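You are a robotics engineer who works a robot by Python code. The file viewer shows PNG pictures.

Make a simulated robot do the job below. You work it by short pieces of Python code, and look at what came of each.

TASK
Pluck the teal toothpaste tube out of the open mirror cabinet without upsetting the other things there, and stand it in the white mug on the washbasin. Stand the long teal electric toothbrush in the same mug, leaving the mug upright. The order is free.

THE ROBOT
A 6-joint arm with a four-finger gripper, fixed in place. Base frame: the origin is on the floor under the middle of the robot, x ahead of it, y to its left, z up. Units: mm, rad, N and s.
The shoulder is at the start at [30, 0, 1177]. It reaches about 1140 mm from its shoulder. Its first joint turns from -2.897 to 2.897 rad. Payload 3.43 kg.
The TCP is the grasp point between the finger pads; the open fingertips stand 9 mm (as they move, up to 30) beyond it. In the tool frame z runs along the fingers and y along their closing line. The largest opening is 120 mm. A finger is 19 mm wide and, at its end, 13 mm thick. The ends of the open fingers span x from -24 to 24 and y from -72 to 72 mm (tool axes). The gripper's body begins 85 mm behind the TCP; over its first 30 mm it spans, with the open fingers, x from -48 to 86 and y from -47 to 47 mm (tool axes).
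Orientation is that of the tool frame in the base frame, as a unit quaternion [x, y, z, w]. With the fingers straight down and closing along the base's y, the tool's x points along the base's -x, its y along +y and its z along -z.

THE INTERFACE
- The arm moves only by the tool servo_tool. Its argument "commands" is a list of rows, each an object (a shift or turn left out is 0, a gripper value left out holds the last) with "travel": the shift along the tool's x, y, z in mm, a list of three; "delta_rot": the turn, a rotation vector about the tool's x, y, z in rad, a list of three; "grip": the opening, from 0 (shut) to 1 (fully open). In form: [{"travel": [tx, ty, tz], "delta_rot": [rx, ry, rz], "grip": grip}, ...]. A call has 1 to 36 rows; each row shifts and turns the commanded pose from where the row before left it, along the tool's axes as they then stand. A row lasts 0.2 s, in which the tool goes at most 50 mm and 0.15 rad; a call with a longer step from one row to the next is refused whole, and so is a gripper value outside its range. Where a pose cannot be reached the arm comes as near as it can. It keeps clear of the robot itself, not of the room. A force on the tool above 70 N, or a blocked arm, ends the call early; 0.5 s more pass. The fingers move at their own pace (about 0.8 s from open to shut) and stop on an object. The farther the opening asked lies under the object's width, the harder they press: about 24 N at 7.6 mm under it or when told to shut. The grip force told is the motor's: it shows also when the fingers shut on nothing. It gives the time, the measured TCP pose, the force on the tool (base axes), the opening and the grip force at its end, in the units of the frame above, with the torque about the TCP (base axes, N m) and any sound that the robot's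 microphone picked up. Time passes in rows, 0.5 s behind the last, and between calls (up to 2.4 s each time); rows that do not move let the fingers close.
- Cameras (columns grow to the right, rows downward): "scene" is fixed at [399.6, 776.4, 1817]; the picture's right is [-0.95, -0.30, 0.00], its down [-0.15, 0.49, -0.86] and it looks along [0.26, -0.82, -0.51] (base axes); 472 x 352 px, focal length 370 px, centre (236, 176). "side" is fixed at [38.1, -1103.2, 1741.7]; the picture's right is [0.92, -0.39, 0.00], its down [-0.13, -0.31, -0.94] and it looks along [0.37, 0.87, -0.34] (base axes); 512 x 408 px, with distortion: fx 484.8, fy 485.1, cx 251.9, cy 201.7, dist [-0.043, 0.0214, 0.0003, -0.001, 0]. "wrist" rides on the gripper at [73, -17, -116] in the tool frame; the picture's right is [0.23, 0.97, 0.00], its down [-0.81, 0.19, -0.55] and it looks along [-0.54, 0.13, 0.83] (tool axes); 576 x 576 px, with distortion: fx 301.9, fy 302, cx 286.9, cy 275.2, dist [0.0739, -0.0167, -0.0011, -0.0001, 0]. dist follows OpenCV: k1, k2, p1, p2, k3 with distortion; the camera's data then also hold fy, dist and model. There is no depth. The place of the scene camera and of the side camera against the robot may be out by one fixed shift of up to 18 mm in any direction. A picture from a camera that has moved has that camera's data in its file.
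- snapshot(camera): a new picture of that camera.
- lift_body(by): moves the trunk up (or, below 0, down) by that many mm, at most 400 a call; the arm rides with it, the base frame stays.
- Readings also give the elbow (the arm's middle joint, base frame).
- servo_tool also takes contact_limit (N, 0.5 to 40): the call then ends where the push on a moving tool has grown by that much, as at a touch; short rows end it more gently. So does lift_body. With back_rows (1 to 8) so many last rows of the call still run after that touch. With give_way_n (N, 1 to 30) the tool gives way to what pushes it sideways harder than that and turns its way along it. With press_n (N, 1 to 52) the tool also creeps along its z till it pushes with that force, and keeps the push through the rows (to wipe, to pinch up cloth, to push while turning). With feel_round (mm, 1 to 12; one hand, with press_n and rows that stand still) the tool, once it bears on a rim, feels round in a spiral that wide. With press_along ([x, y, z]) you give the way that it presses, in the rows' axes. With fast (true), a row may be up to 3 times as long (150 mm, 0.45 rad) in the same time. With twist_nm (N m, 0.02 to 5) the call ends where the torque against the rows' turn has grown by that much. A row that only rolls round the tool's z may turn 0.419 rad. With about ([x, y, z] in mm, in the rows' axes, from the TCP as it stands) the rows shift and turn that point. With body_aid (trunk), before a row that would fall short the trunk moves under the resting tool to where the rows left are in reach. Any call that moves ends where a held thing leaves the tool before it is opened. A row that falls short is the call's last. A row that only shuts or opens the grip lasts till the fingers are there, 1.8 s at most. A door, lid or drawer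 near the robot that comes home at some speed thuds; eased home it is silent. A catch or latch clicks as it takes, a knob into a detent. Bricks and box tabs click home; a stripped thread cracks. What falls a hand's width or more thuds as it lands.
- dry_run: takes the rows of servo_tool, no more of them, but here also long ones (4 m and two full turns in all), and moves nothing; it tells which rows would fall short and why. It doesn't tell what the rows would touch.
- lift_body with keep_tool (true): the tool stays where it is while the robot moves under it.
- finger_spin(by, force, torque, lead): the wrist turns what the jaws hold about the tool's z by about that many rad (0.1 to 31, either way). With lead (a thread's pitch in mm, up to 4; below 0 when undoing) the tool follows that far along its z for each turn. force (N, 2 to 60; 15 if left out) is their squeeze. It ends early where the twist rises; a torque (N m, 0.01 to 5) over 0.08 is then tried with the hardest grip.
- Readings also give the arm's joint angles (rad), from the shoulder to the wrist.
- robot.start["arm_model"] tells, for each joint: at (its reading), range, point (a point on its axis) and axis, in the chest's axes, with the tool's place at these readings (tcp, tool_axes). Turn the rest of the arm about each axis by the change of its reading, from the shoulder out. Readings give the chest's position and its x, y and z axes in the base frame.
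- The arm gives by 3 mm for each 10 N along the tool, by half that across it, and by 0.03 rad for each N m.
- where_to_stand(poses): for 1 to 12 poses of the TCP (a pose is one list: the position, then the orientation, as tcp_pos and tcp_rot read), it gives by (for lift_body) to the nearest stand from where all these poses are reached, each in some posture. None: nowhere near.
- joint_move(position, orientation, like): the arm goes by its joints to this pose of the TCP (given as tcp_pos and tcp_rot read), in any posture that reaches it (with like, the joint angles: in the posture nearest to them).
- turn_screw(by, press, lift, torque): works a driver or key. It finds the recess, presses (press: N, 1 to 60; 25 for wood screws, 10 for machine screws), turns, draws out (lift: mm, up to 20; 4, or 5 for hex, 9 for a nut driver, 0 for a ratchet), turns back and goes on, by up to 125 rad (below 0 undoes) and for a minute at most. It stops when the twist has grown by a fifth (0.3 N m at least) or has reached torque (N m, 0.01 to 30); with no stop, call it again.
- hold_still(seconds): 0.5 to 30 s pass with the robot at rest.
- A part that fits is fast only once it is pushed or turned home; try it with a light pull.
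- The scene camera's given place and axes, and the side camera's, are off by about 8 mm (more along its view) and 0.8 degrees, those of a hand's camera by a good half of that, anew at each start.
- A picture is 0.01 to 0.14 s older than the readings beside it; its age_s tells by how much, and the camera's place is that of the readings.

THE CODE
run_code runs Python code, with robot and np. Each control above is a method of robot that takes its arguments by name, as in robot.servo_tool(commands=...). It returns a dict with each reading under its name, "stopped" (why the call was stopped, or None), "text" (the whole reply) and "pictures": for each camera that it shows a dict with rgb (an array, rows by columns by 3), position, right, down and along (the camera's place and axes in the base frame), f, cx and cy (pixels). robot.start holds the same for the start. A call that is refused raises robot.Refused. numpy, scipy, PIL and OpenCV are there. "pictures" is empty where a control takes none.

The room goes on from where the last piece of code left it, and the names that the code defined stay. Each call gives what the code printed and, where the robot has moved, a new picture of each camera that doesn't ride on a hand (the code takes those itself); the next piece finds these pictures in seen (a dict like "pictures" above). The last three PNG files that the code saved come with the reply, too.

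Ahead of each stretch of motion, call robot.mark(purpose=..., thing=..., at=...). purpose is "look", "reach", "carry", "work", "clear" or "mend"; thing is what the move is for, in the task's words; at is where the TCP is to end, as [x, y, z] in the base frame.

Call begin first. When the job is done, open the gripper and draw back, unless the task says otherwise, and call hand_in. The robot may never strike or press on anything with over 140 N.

Request:
begin()

```text
The code runs in /workdir/runs/start0.
time: 0.0
tcp_pos: [388.1, -224.2, 1661.2]
tcp_rot: [0.001, 1.0, 0.0, 0.0]
force: [0.1, -0.2, -0.3]
moment: [0.0, -0.01, 0.01]
finger_gap: 119.4
gripper_force: 0.1
joint angles: [0.564, 0.311, 0.0, 0.524, 0.0, 1.571, -0.564]
elbow: [137.1, -69.1, 1571.8]
trunk travel left (down, up): [-164.0, 376.0]
chest position: [1.9, -0.5, 1177.1]
chest axes: [[1.0, -0.0004, -0.0019], [0.0004, 1.0, 0.0004], [0.0019, -0.0004, 1.0]]
at 0 s; pictures: scene, side
```

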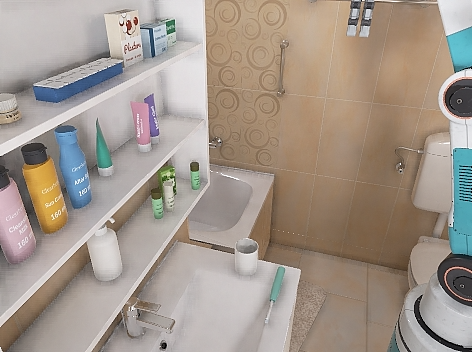

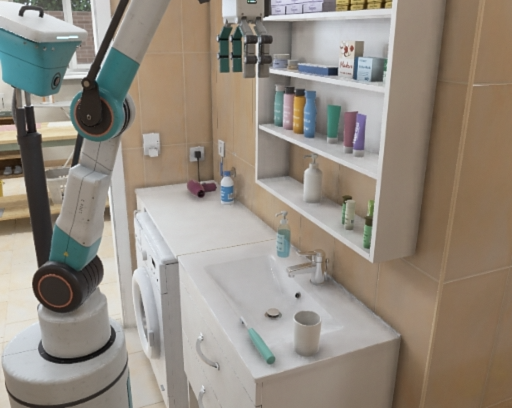

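```python
from PIL import Image
import cv2, json
print(robot.start.keys())
print(robot.start['arm_model'])
print(robot.start['text'])
P={}
for c in ['scene','side','wrist']:
    r=robot.snapshot(camera=c)
    P[c]=r['pictures'][c]
    print(c,{k:v for k,v in P[c].items() if k!='rgb'})
    im=Image.fromarray(P[c]['rgb'])
    im.resize((im.width*(3 if c!='wrist' else 2),im.height*(3 if c!='wrist' else 2)),Image.LANCZOS).save(c+'.png')
```

```text
dict_keys(['stopped', 'text', 'time', 'tcp_pos', 'tcp_rot', 'force', 'moment', 'finger_gap', 'gripper_force', 'joint angles', 'elbow', 'trunk travel left (down, up)', 'chest position', 'chest axes', 'pictures', 'arm_model'])
{'at': [0.56426, 0.31119, 0.0, 0.52308, 0.00035, 1.56992, -0.56374], 'range': [[-2.86234, 2.86234], [-0.90757, 1.46608], [0.0, 0.0], [0.48869, 2.9147], [-2.86234, 2.86234], [-2.00713, 2.00713], [-3.00197, 3.00197]], 'point': [[28.1, 0.4, -174.2], [27.8, 0.4, 0.8], [59.8, -19.9, 119.7], [134.7, -67.5, 397.0], [296.1, -170.0, 730.0], [380.6, -223.4, 730.2], [380.8, -223.5, 665.2]], 'axis': [[0.0019, -0.0004, -1.0], [0.0, 0.0, 0.0], [0.0, 0.0, 0.0], [0.0, 0.0, 0.0], [0.845, -0.5348, 0.0018], [0.5348, 0.845, 0.0011], [0.0028, -0.0005, -1.0]], 'slides': [False, False, False, False, False, False, False], 'tcp': [381.3, -223.5, 487.2], 'tool_axes': [[-1.0, 0.0005, -0.0028], [0.0005, 1.0, -0.0005], [0.0028, -0.0005, -1.0]]}
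time: 0.0
tcp_pos: [388.1, -224.2, 1661.2]
tcp_rot: [0.001, 1.0, 0.0, 0.0]
force: [0.1, -0.2, -0.3]
moment: [0.0, -0.01, 0.01]
finger_gap: 119.4
gripper_force: 0.1
joint angles: [0.564, 0.311, 0.0, 0.524, 0.0, 1.571, -0.564]
elbow: [137.1, -69.1, 1571.8]
trunk travel left (down, up): [-164.0, 376.0]
chest position: [1.9, -0.5, 1177.1]
chest axes: [[1.0, -0.0004, -0.0019], [0.0004, 1.0, 0.0004], [0.0019, -0.0004, 1.0]]
scene {'position': array([ 399.6,  776.4, 1817. ]), 'right': array([-0.9532, -0.3024,  0.    ]), 'down': array([-0.1541,  0.4857, -0.8604]), 'along': array([ 0.2602, -0.8202, -0.5096]), 'f': 370.3, 'cx': 236.0, 'cy': 176.0, 'age_s': 0.037}
side {'position': array([   38.1, -1103.2,  1741.7]), 'right': array([ 0.9207, -0.3903,  0.    ]), 'down': array([-0.1313, -0.3097, -0.9417]), 'along': array([ 0.3676,  0.8671, -0.3363]), 'f': 484.8, 'cx': 251.9, 'cy': 201.7, 'fy': 485.1, 'dist': array([-0.043 ,  0.0214,  0.0003, -0.001 ,  0.    ]), 'model': 'radial', 'age_s': 0.049}
wrist {'position': array([ 316.5, -241. , 1777.7]), 'right': array([-2.280e-01,  9.736e-01,  5.000e-04]), 'down': array([0.8115, 0.1897, 0.5527]), 'along': array([ 0.5379,  0.1263, -0.8334]), 'f': 301.9, 'cx': 286.9, 'cy': 275.2, 'fy': 302.0, 'dist': array([ 0.0739, -0.0167, -0.0011, -0.0001,  0.    ]), 'model': 'radial', 'age_s': 0.015}
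at 0 s; pictures: scene.png, side.png, wrist.png
```

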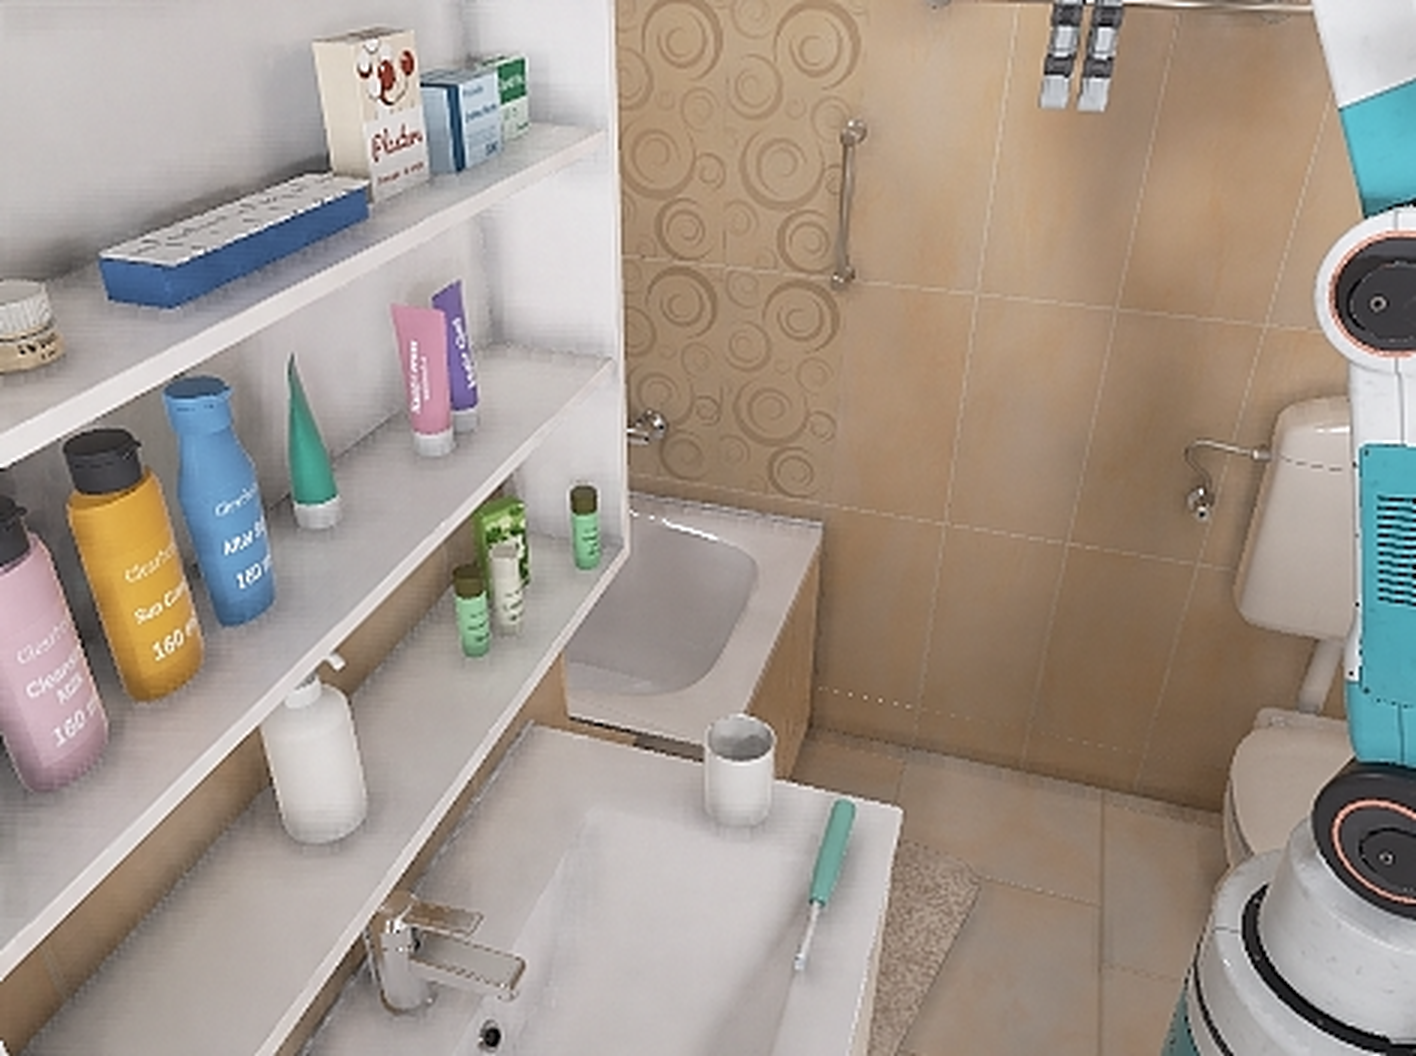

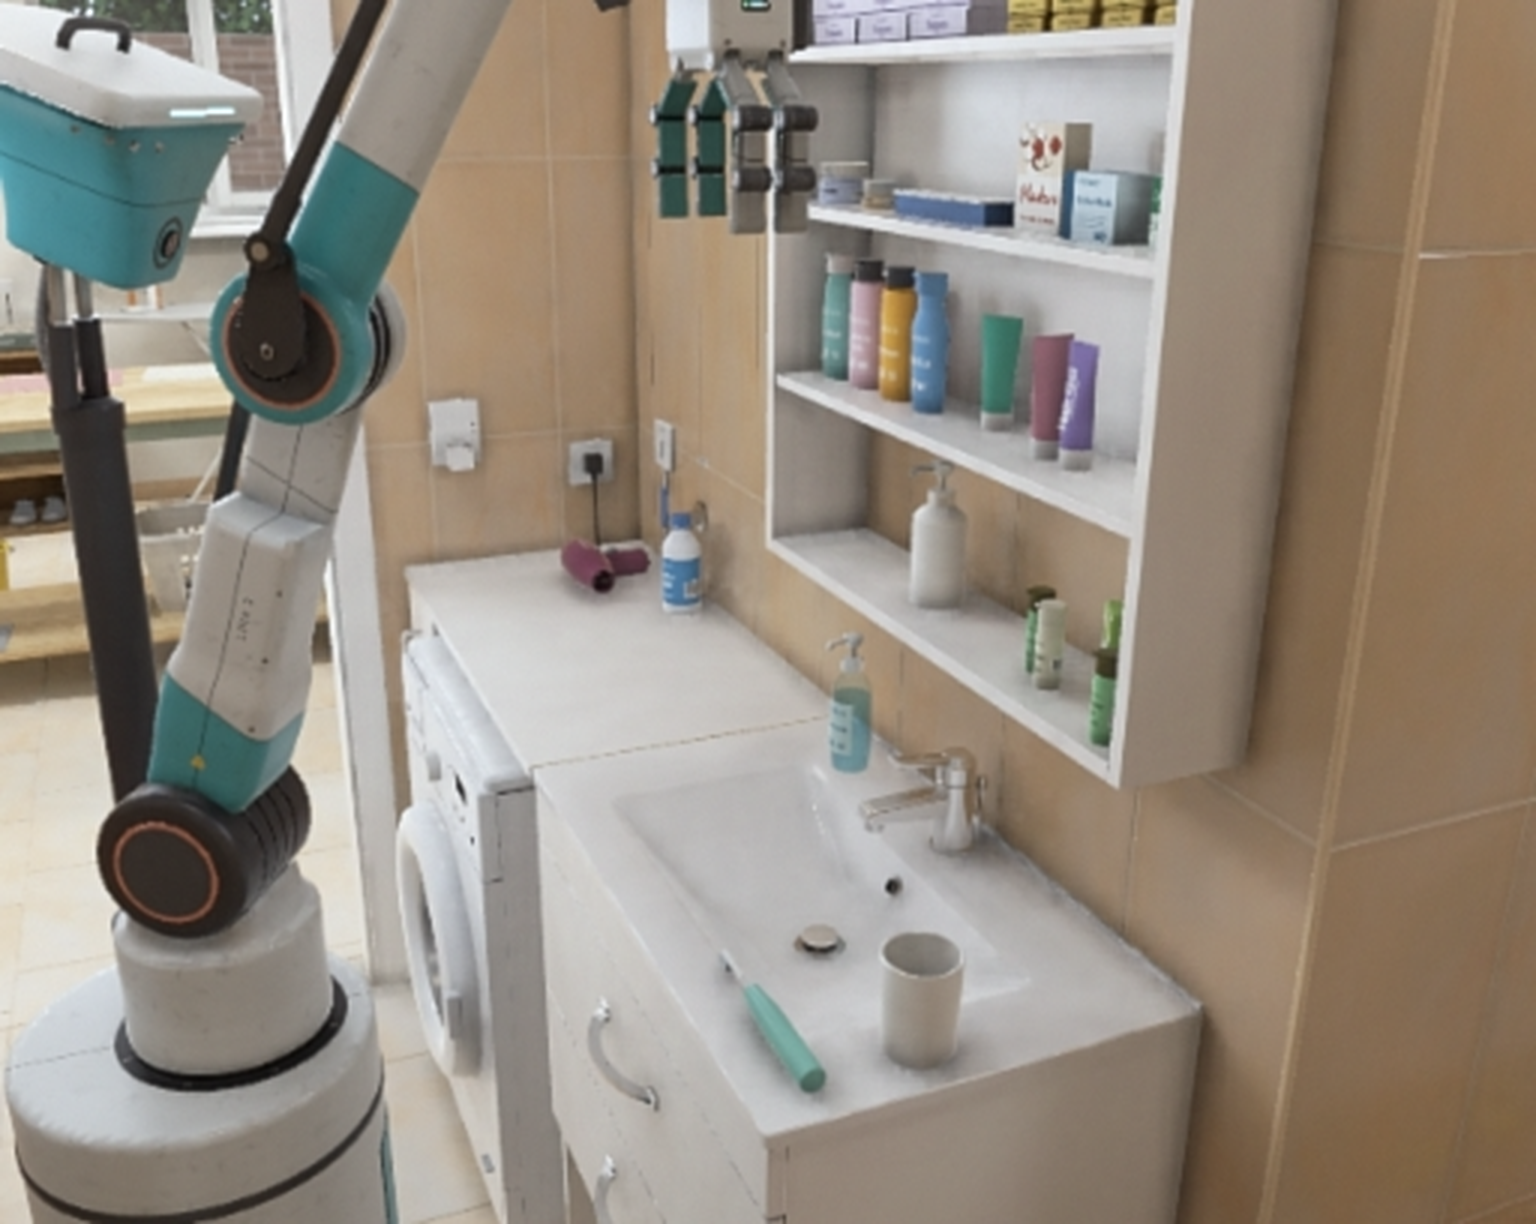

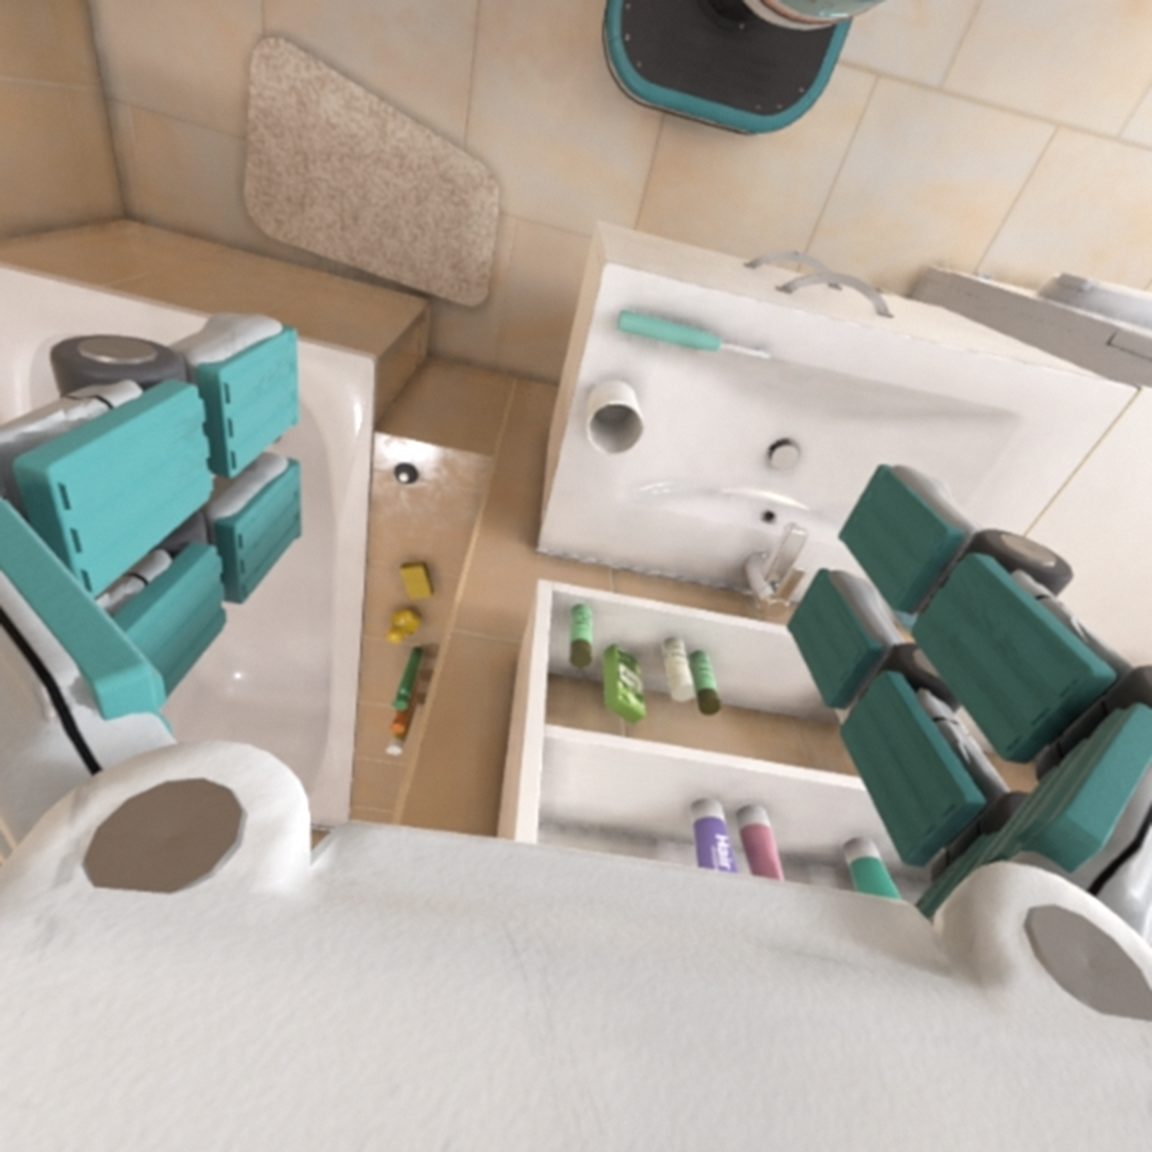

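```python
from scipy.spatial.transform import Rotation as Rot, Slerp
from scipy.optimize import least_squares
from PIL import ImageDraw
np.set_printoptions(precision=3,suppress=True,linewidth=150)
def Kd(p):
    K=np.array([[p['f'],0,p['cx']],[0,p.get('fy',p['f']),p['cy']],[0,0,1.]])
    return K,np.array(p.get('dist',np.zeros(5)),float)
def Rc(p):
    M=np.array([p['right'],p['down'],p['along']],float).T
    u,s,vt=np.linalg.svd(M); return u@vt
def ray(p,uv):
    K,d=Kd(p)
    n=cv2.undistortPoints(np.array([[uv]],float),K,d)[0,0]
    v=Rc(p)@np.array([n[0],n[1],1.]); return np.array(p['position'],float),v/np.linalg.norm(v)
def proj(p,X):
    K,d=Kd(p); X=np.atleast_2d(np.array(X,float))
    Y=(X-p['position'])@Rc(p)
    return cv2.projectPoints(Y,np.zeros(3),np.zeros(3),K,d)[0][:,0,:]
def tri(obs):
    A=np.zeros((3,3));b=np.zeros(3);rs=[]
    for p,uv in obs:
        o,v=ray(p,uv);M=np.eye(3)-np.outer(v,v);A+=M;b+=M@o;rs.append((o,M))
    X=np.linalg.solve(A,b)
    return X,[round(float(np.linalg.norm(M@(X-o))),1) for o,M in rs]
def onplane(p,uv,ax,val):
    o,v=ray(p,uv);return o+v*(val-o[ax])/v[ax]
def crop(p,box,s,name=None,step=10,pts=None):
    x0,y0,x1,y1=box
    im=Image.fromarray(p['rgb']).crop(box).resize(((x1-x0)*s,(y1-y0)*s),Image.BICUBIC)
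    d=ImageDraw.Draw(im)
    for x in range((x0//step+1)*step,x1,step):
        X=(x-x0+.5)*s; d.line([X,0,X,8],fill='red'); d.text((X+2,8),str(x),fill='red')
        for y in range((y0//step+1)*step,y1,step):
            Y=(y-y0+.5)*s; d.ellipse([X-1,Y-1,X+1,Y+1],fill='red')
    for y in range((y0//step+1)*step,y1,step):
        Y=(y-y0+.5)*s; d.line([0,Y,8,Y],fill='red'); d.text((10,Y-5),str(y),fill='red')
    if pts is not None:
        for u,v in proj(p,pts):
            X=(u-x0+.5)*s;Y=(v-y0+.5)*s; d.ellipse([X-1.5,Y-1.5,X+1.5,Y+1.5],fill='blue')
    if name: im.save(name)
    return im
crop(P['scene'],(170,225,310,335),9,'a.png')
crop(P['side'],(225,290,345,390),10,'b.png')
crop(P['wrist'],(280,120,410,240),9,'c.png')
```

```text
at 0 s; pictures: a.png, b.png, c.png
```

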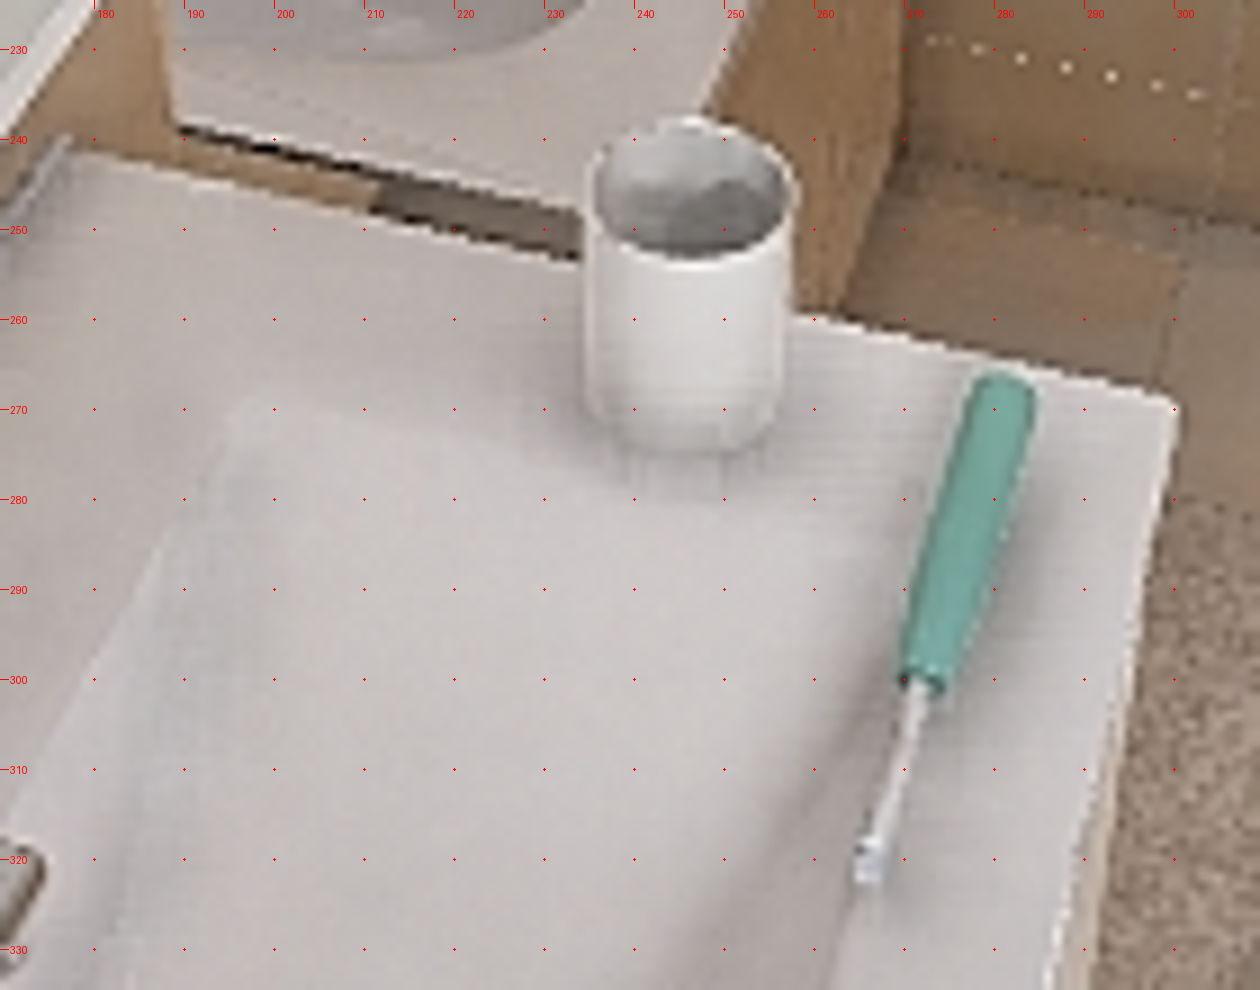

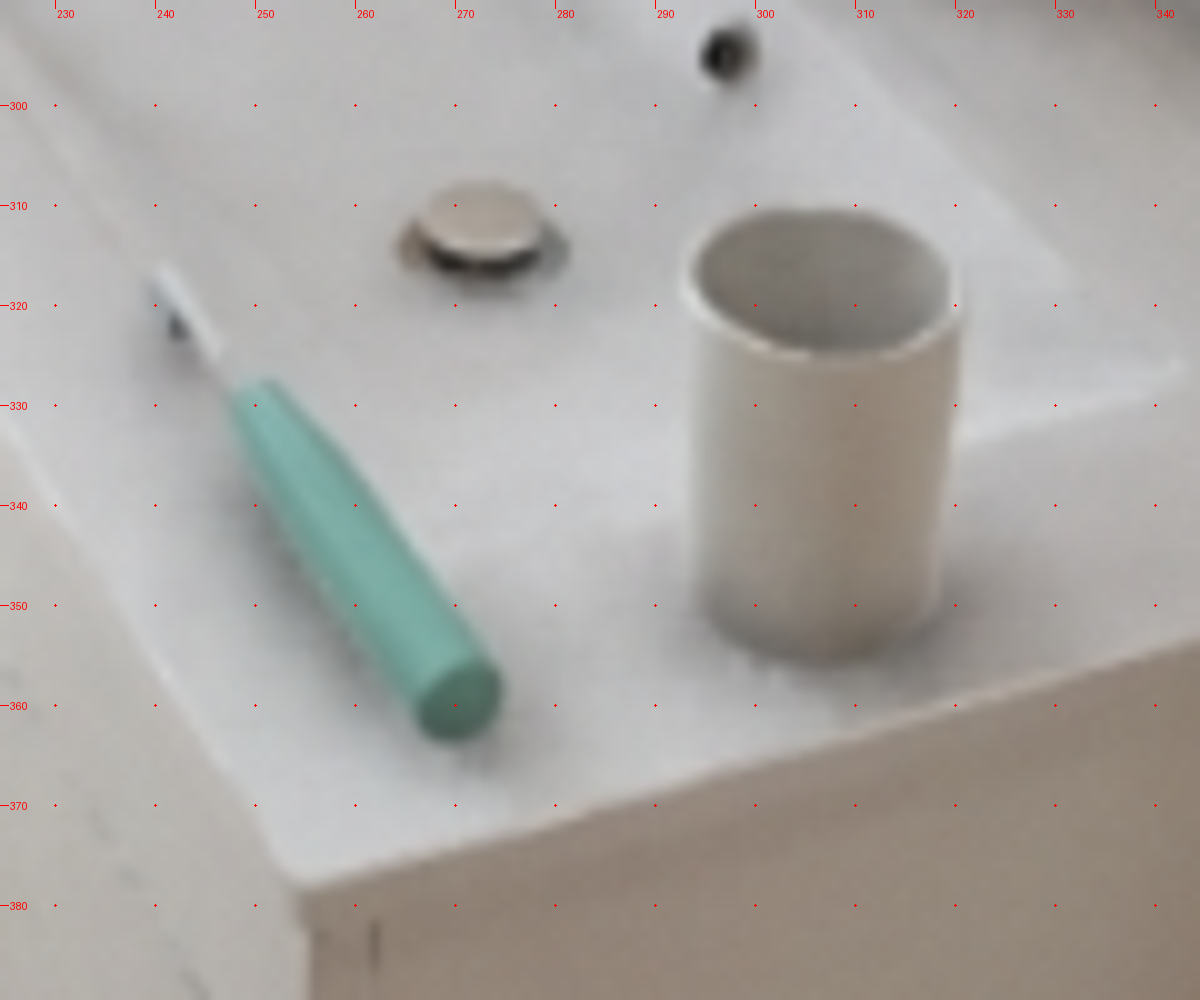

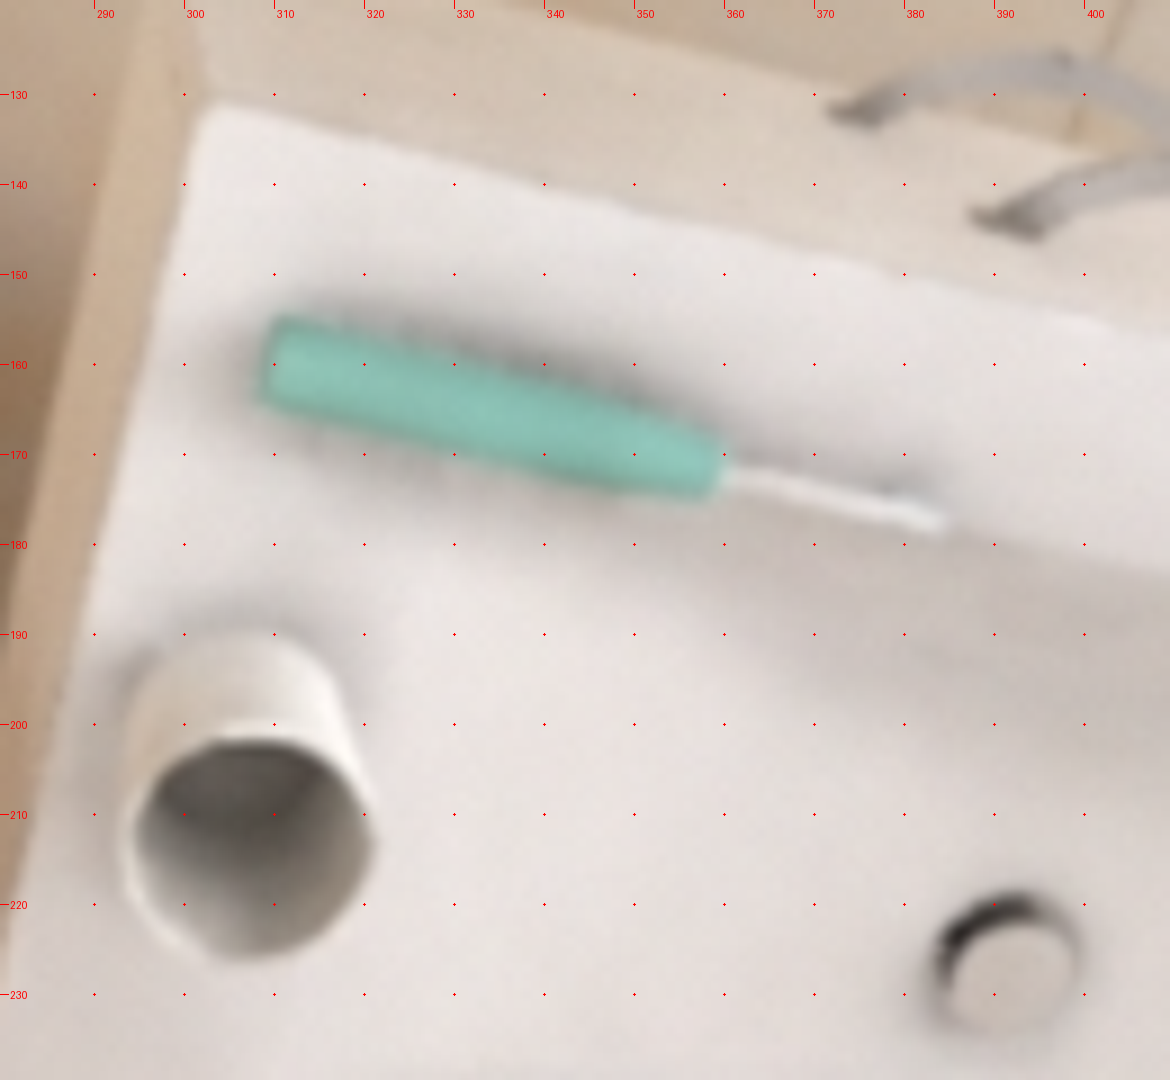

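```python
crop(P['scene'],(50,80,220,220),8,'a.png')
crop(P['side'],(290,70,400,190),10,'b.png')
crop(P['wrist'],(250,265,460,455),6,'c.png')
```

```text
at 0 s; pictures: a.png, b.png, c.png
```

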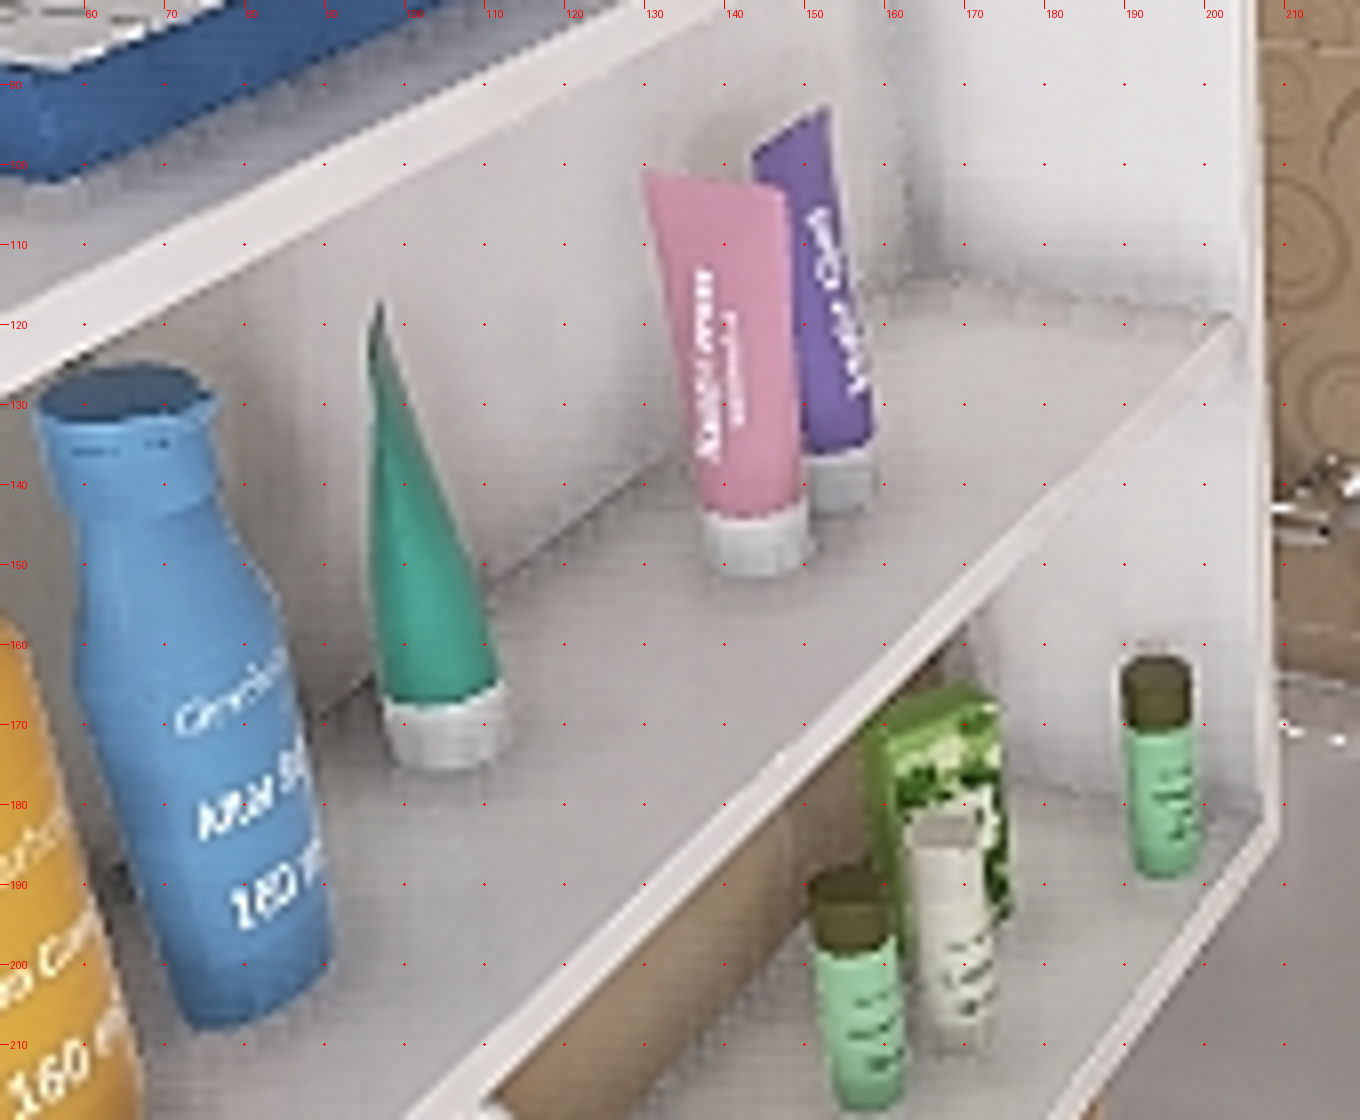

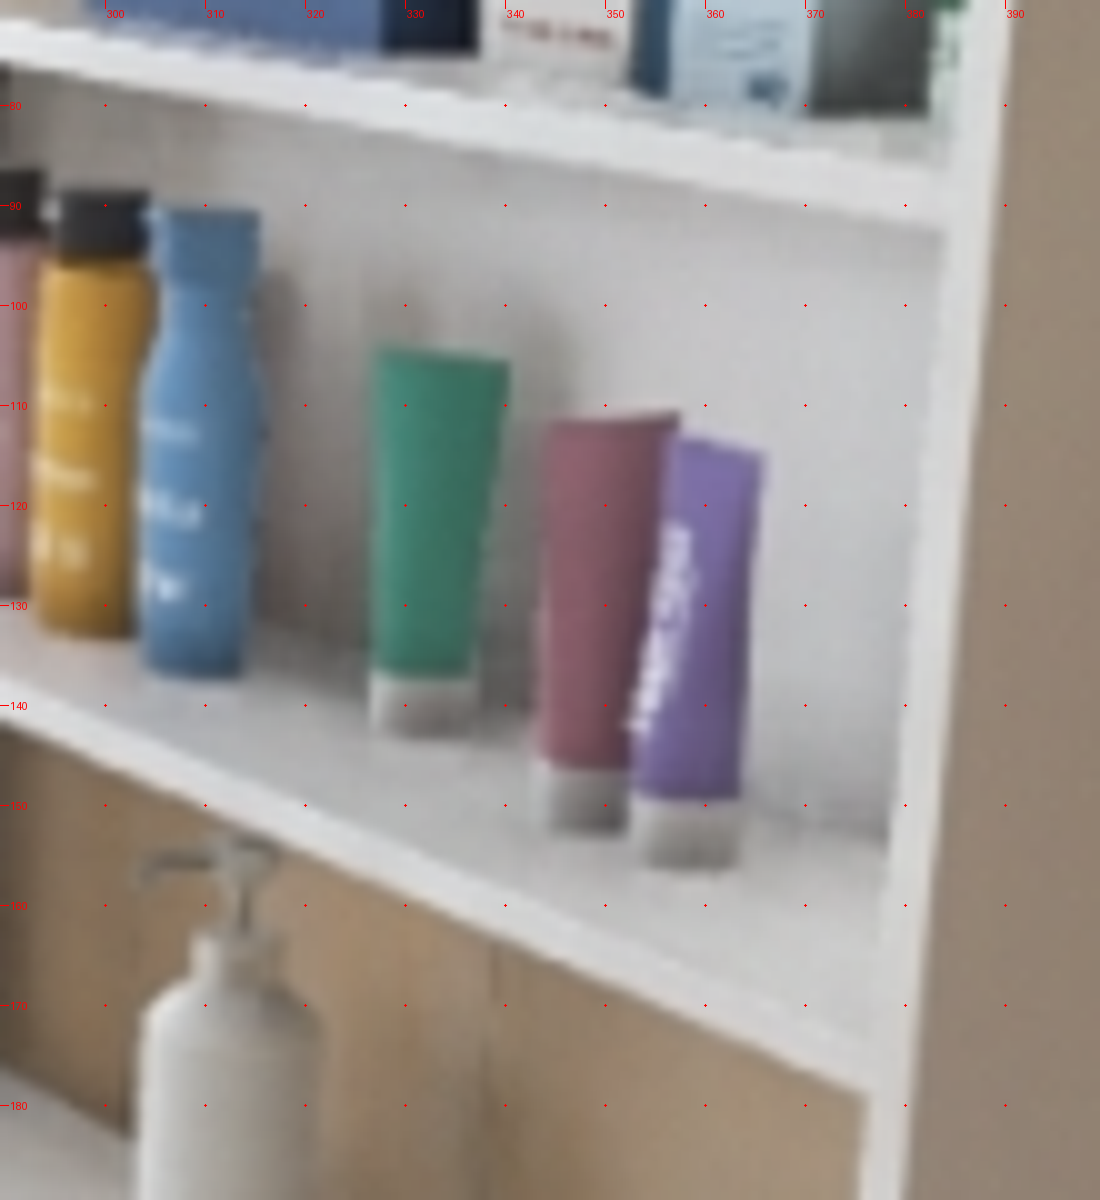

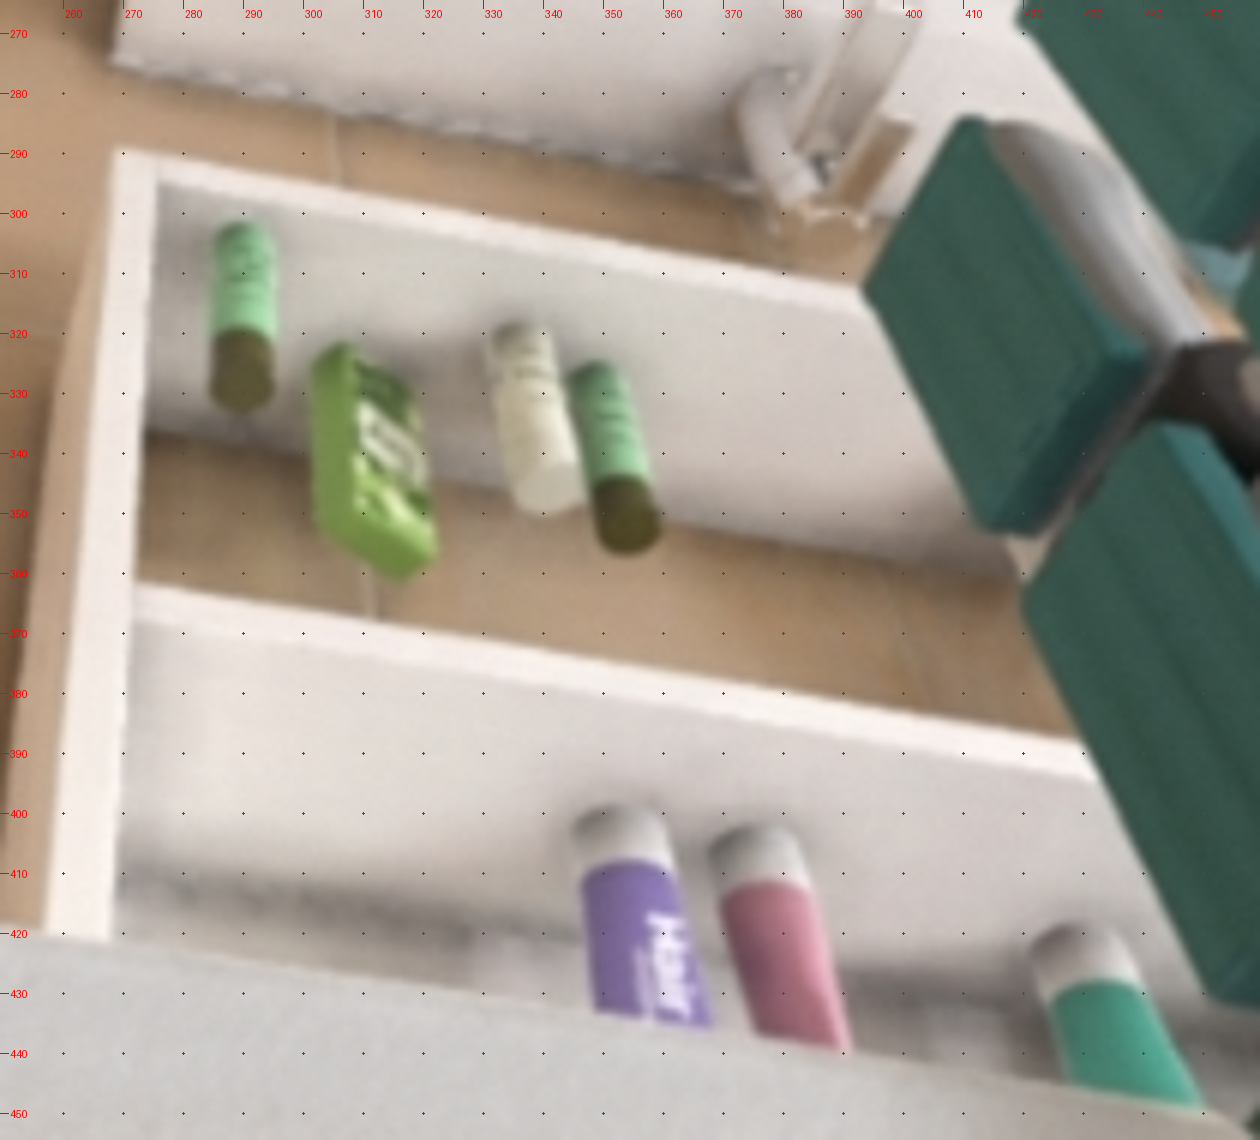

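```python
F={
'basinFront':[(300.5,269),(254.5,378),(302.5,130.7)],
'basinBack':[(177.5,241.3),(399.5,335),(268,275.5)],
'mugrim':[(246.3,245.7),(306.7,317.5),(307.5,213.7)],
'butt':[(280.8,269),(270.4,359.7),(309.3,159.5)],
'neck':[(272,300.3),(249.8,329.5),(359.3,171.7)],
'tip':[(266,320.5),(240.5,316.3),(384.7,177.8)],
'overflow':[(163,345.3),(297.3,295),(384,257.7)],
'plug':[None,(272.6,311.3),(392,228.3)],
'tubecap':[(104.7,164.8),(331.8,136),(432.3,432.5)],
'pinkcap':[(143.5,142),(348.3,145),(377,416)],
'purpcap':[(152.5,133.8),(358,148.2),(354,412.5)],
'g1':[(194,163.3),(368,217.2),(289.7,329)],
'g2':[(155.5,190.3),(346.5,196.7),(354,352.5)],
'cabcorner':[(209.3,184),(372.7,262),(268.3,289.2)],
'tubetopA':[(95.5,123.5),(327,104.2),None],
'tubetopB':[(97,116.8),(340.6,105.6),None],
'bluetop':[(65,128.5),(310,90.6),None],
'shelfcorner':[(203.5,119),None,(272,367)],
}
cams=['scene','side','wrist']
for k,v in F.items():
    print(k,*tri([(P[c],uv) for c,uv in zip(cams,v) if uv]))
r0=robot.start
R0=Rot.from_quat(r0['tcp_rot']);p0=np.array(r0['tcp_pos'])
tips=np.array([[sx*24,sy*y,9] for sx in(-1,1) for sy in(-1,1) for y in (60,72)])
tw=R0.apply(tips)+p0
crop(P['scene'],(330,0,390,50),14,'a.png',pts=tw)
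crop(P['side'],(200,0,290,90),11,'b.png',pts=tw)
crop(P['wrist'],(0,100,576,500),2,'c.png',step=50,pts=tw)
print(tw,proj(P['scene'],tw),proj(P['side'],tw),proj(P['wrist'],tw))
```

```text
basinFront [ 448.202 -170.656  897.223] [21.7, 6.9, 15.1]
basinBack [ 913.272 -168.57   898.286] [16.6, 6.7, 11.0]
mugrim [ 627.426 -112.616  998.807] [20.7, 5.9, 15.1]
butt [ 509.948 -135.261  910.674] [22.1, 7.2, 15.2]
neck [508.858   7.115 916.255] [21.3, 6.3, 15.1]
tip [509.368  82.448 915.661] [21.1, 6.0, 15.2]
overflow [776.841 213.219 859.887] [21.4, 6.9, 14.6]
plug [670.543 211.723 815.614] [3.2, 3.2]
tubecap [ 870.5    200.549 1423.36 ] [12.5, 4.3, 8.2]
pinkcap [ 849.108   72.182 1422.109] [13.2, 4.4, 9.3]
purpcap [ 850.325   24.011 1422.516] [13.8, 4.5, 10.2]
g1 [ 801.547 -118.642 1270.318] [18.5, 8.2, 12.0]
g2 [ 842.372   50.902 1269.278] [17.4, 6.1, 11.8]
cabcorner [ 779.387 -180.019 1167.092] [17.8, 5.3, 14.3]
tubetopA [ 860.134  218.409 1527.947] [10.2, 10.2]
tubetopB [ 885.179  180.464 1526.049] [8.6, 8.6]
bluetop [ 848.571  310.764 1558.789] [8.2, 8.2]
shelfcorner [ 788.704 -162.402 1398.876] [13.3, 13.3]
[[ 411.98  -284.248 1652.2  ]
 [ 411.956 -296.248 1652.2  ]
 [ 412.22  -164.248 1652.2  ]
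 [ 412.244 -152.248 1652.2  ]
 [ 363.98  -284.152 1652.2  ]
 [ 363.956 -296.152 1652.2  ]
 [ 364.22  -164.152 1652.2  ]
 [ 364.244 -152.152 1652.2  ]] [[355.528  30.803]
 [355.71   30.049]
 [353.471  39.29 ]
 [353.239  40.247]
 [375.044  31.789]
 [375.028  31.015]
 [375.226  40.517]
 [375.246  41.503]] [[265.412  81.331]
 [268.173  81.959]
 [241.019  75.791]
 [238.862  75.303]
 [240.825  82.381]
 [243.343  83.033]
 [218.647  76.65 ]
 [216.691  76.145]] [[156.987 274.986]
 [130.881 270.218]
 [383.935 317.197]
 [404.696 321.132]
 [156.243 178.726]
 [124.315 171.046]
 [426.844 239.959]
 [451.397 245.153]]
at 0 s; pictures: a.png, b.png, c.png
```

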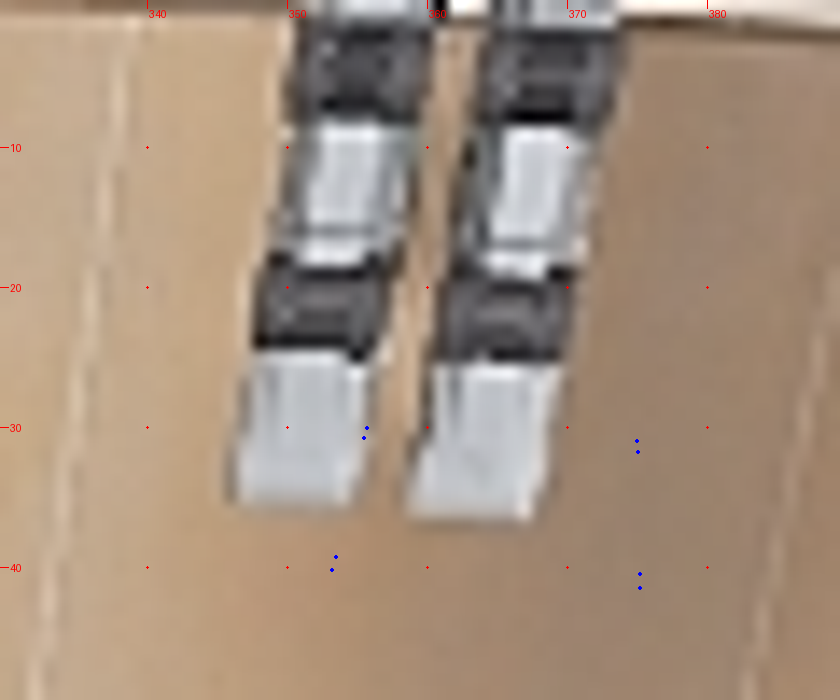

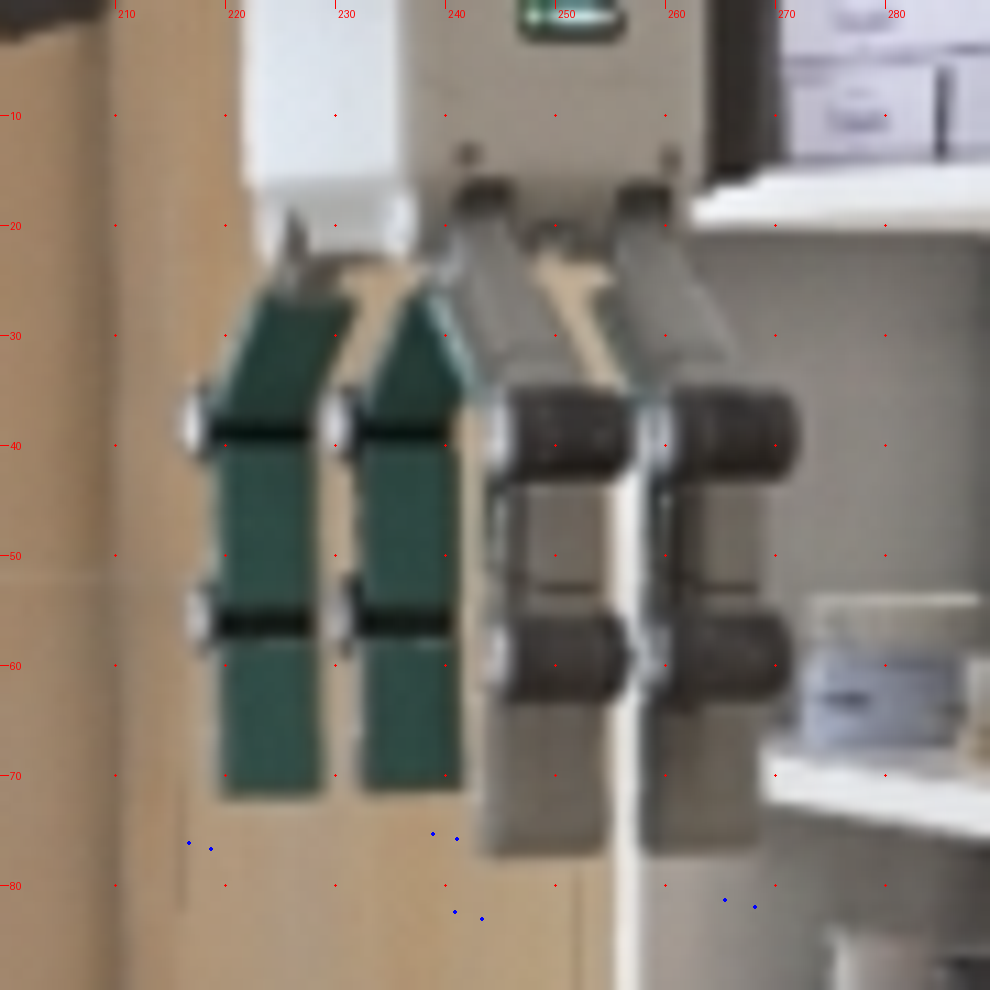

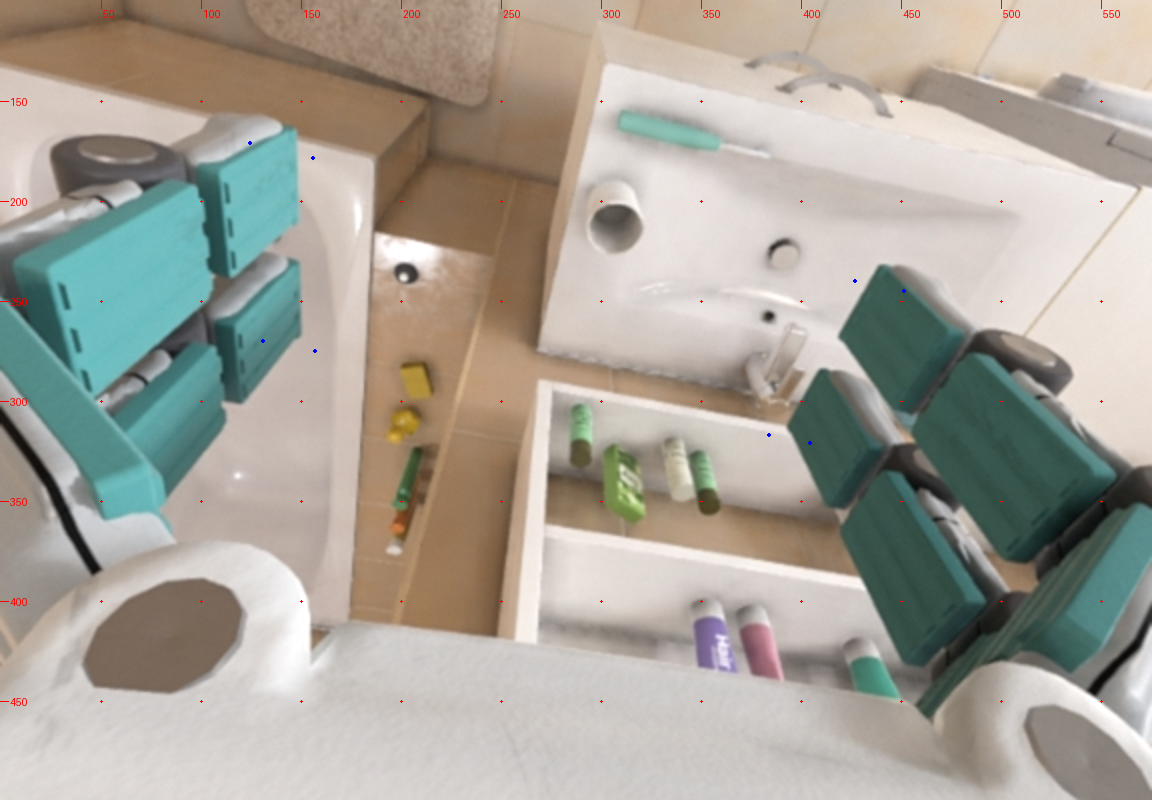

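```python
crop(P['wrist'],(80,145,170,310),7,'a.png')
crop(P['wrist'],(380,220,500,365),8,'b.png')
```

```text
at 0 s; pictures: a.png, b.png
```

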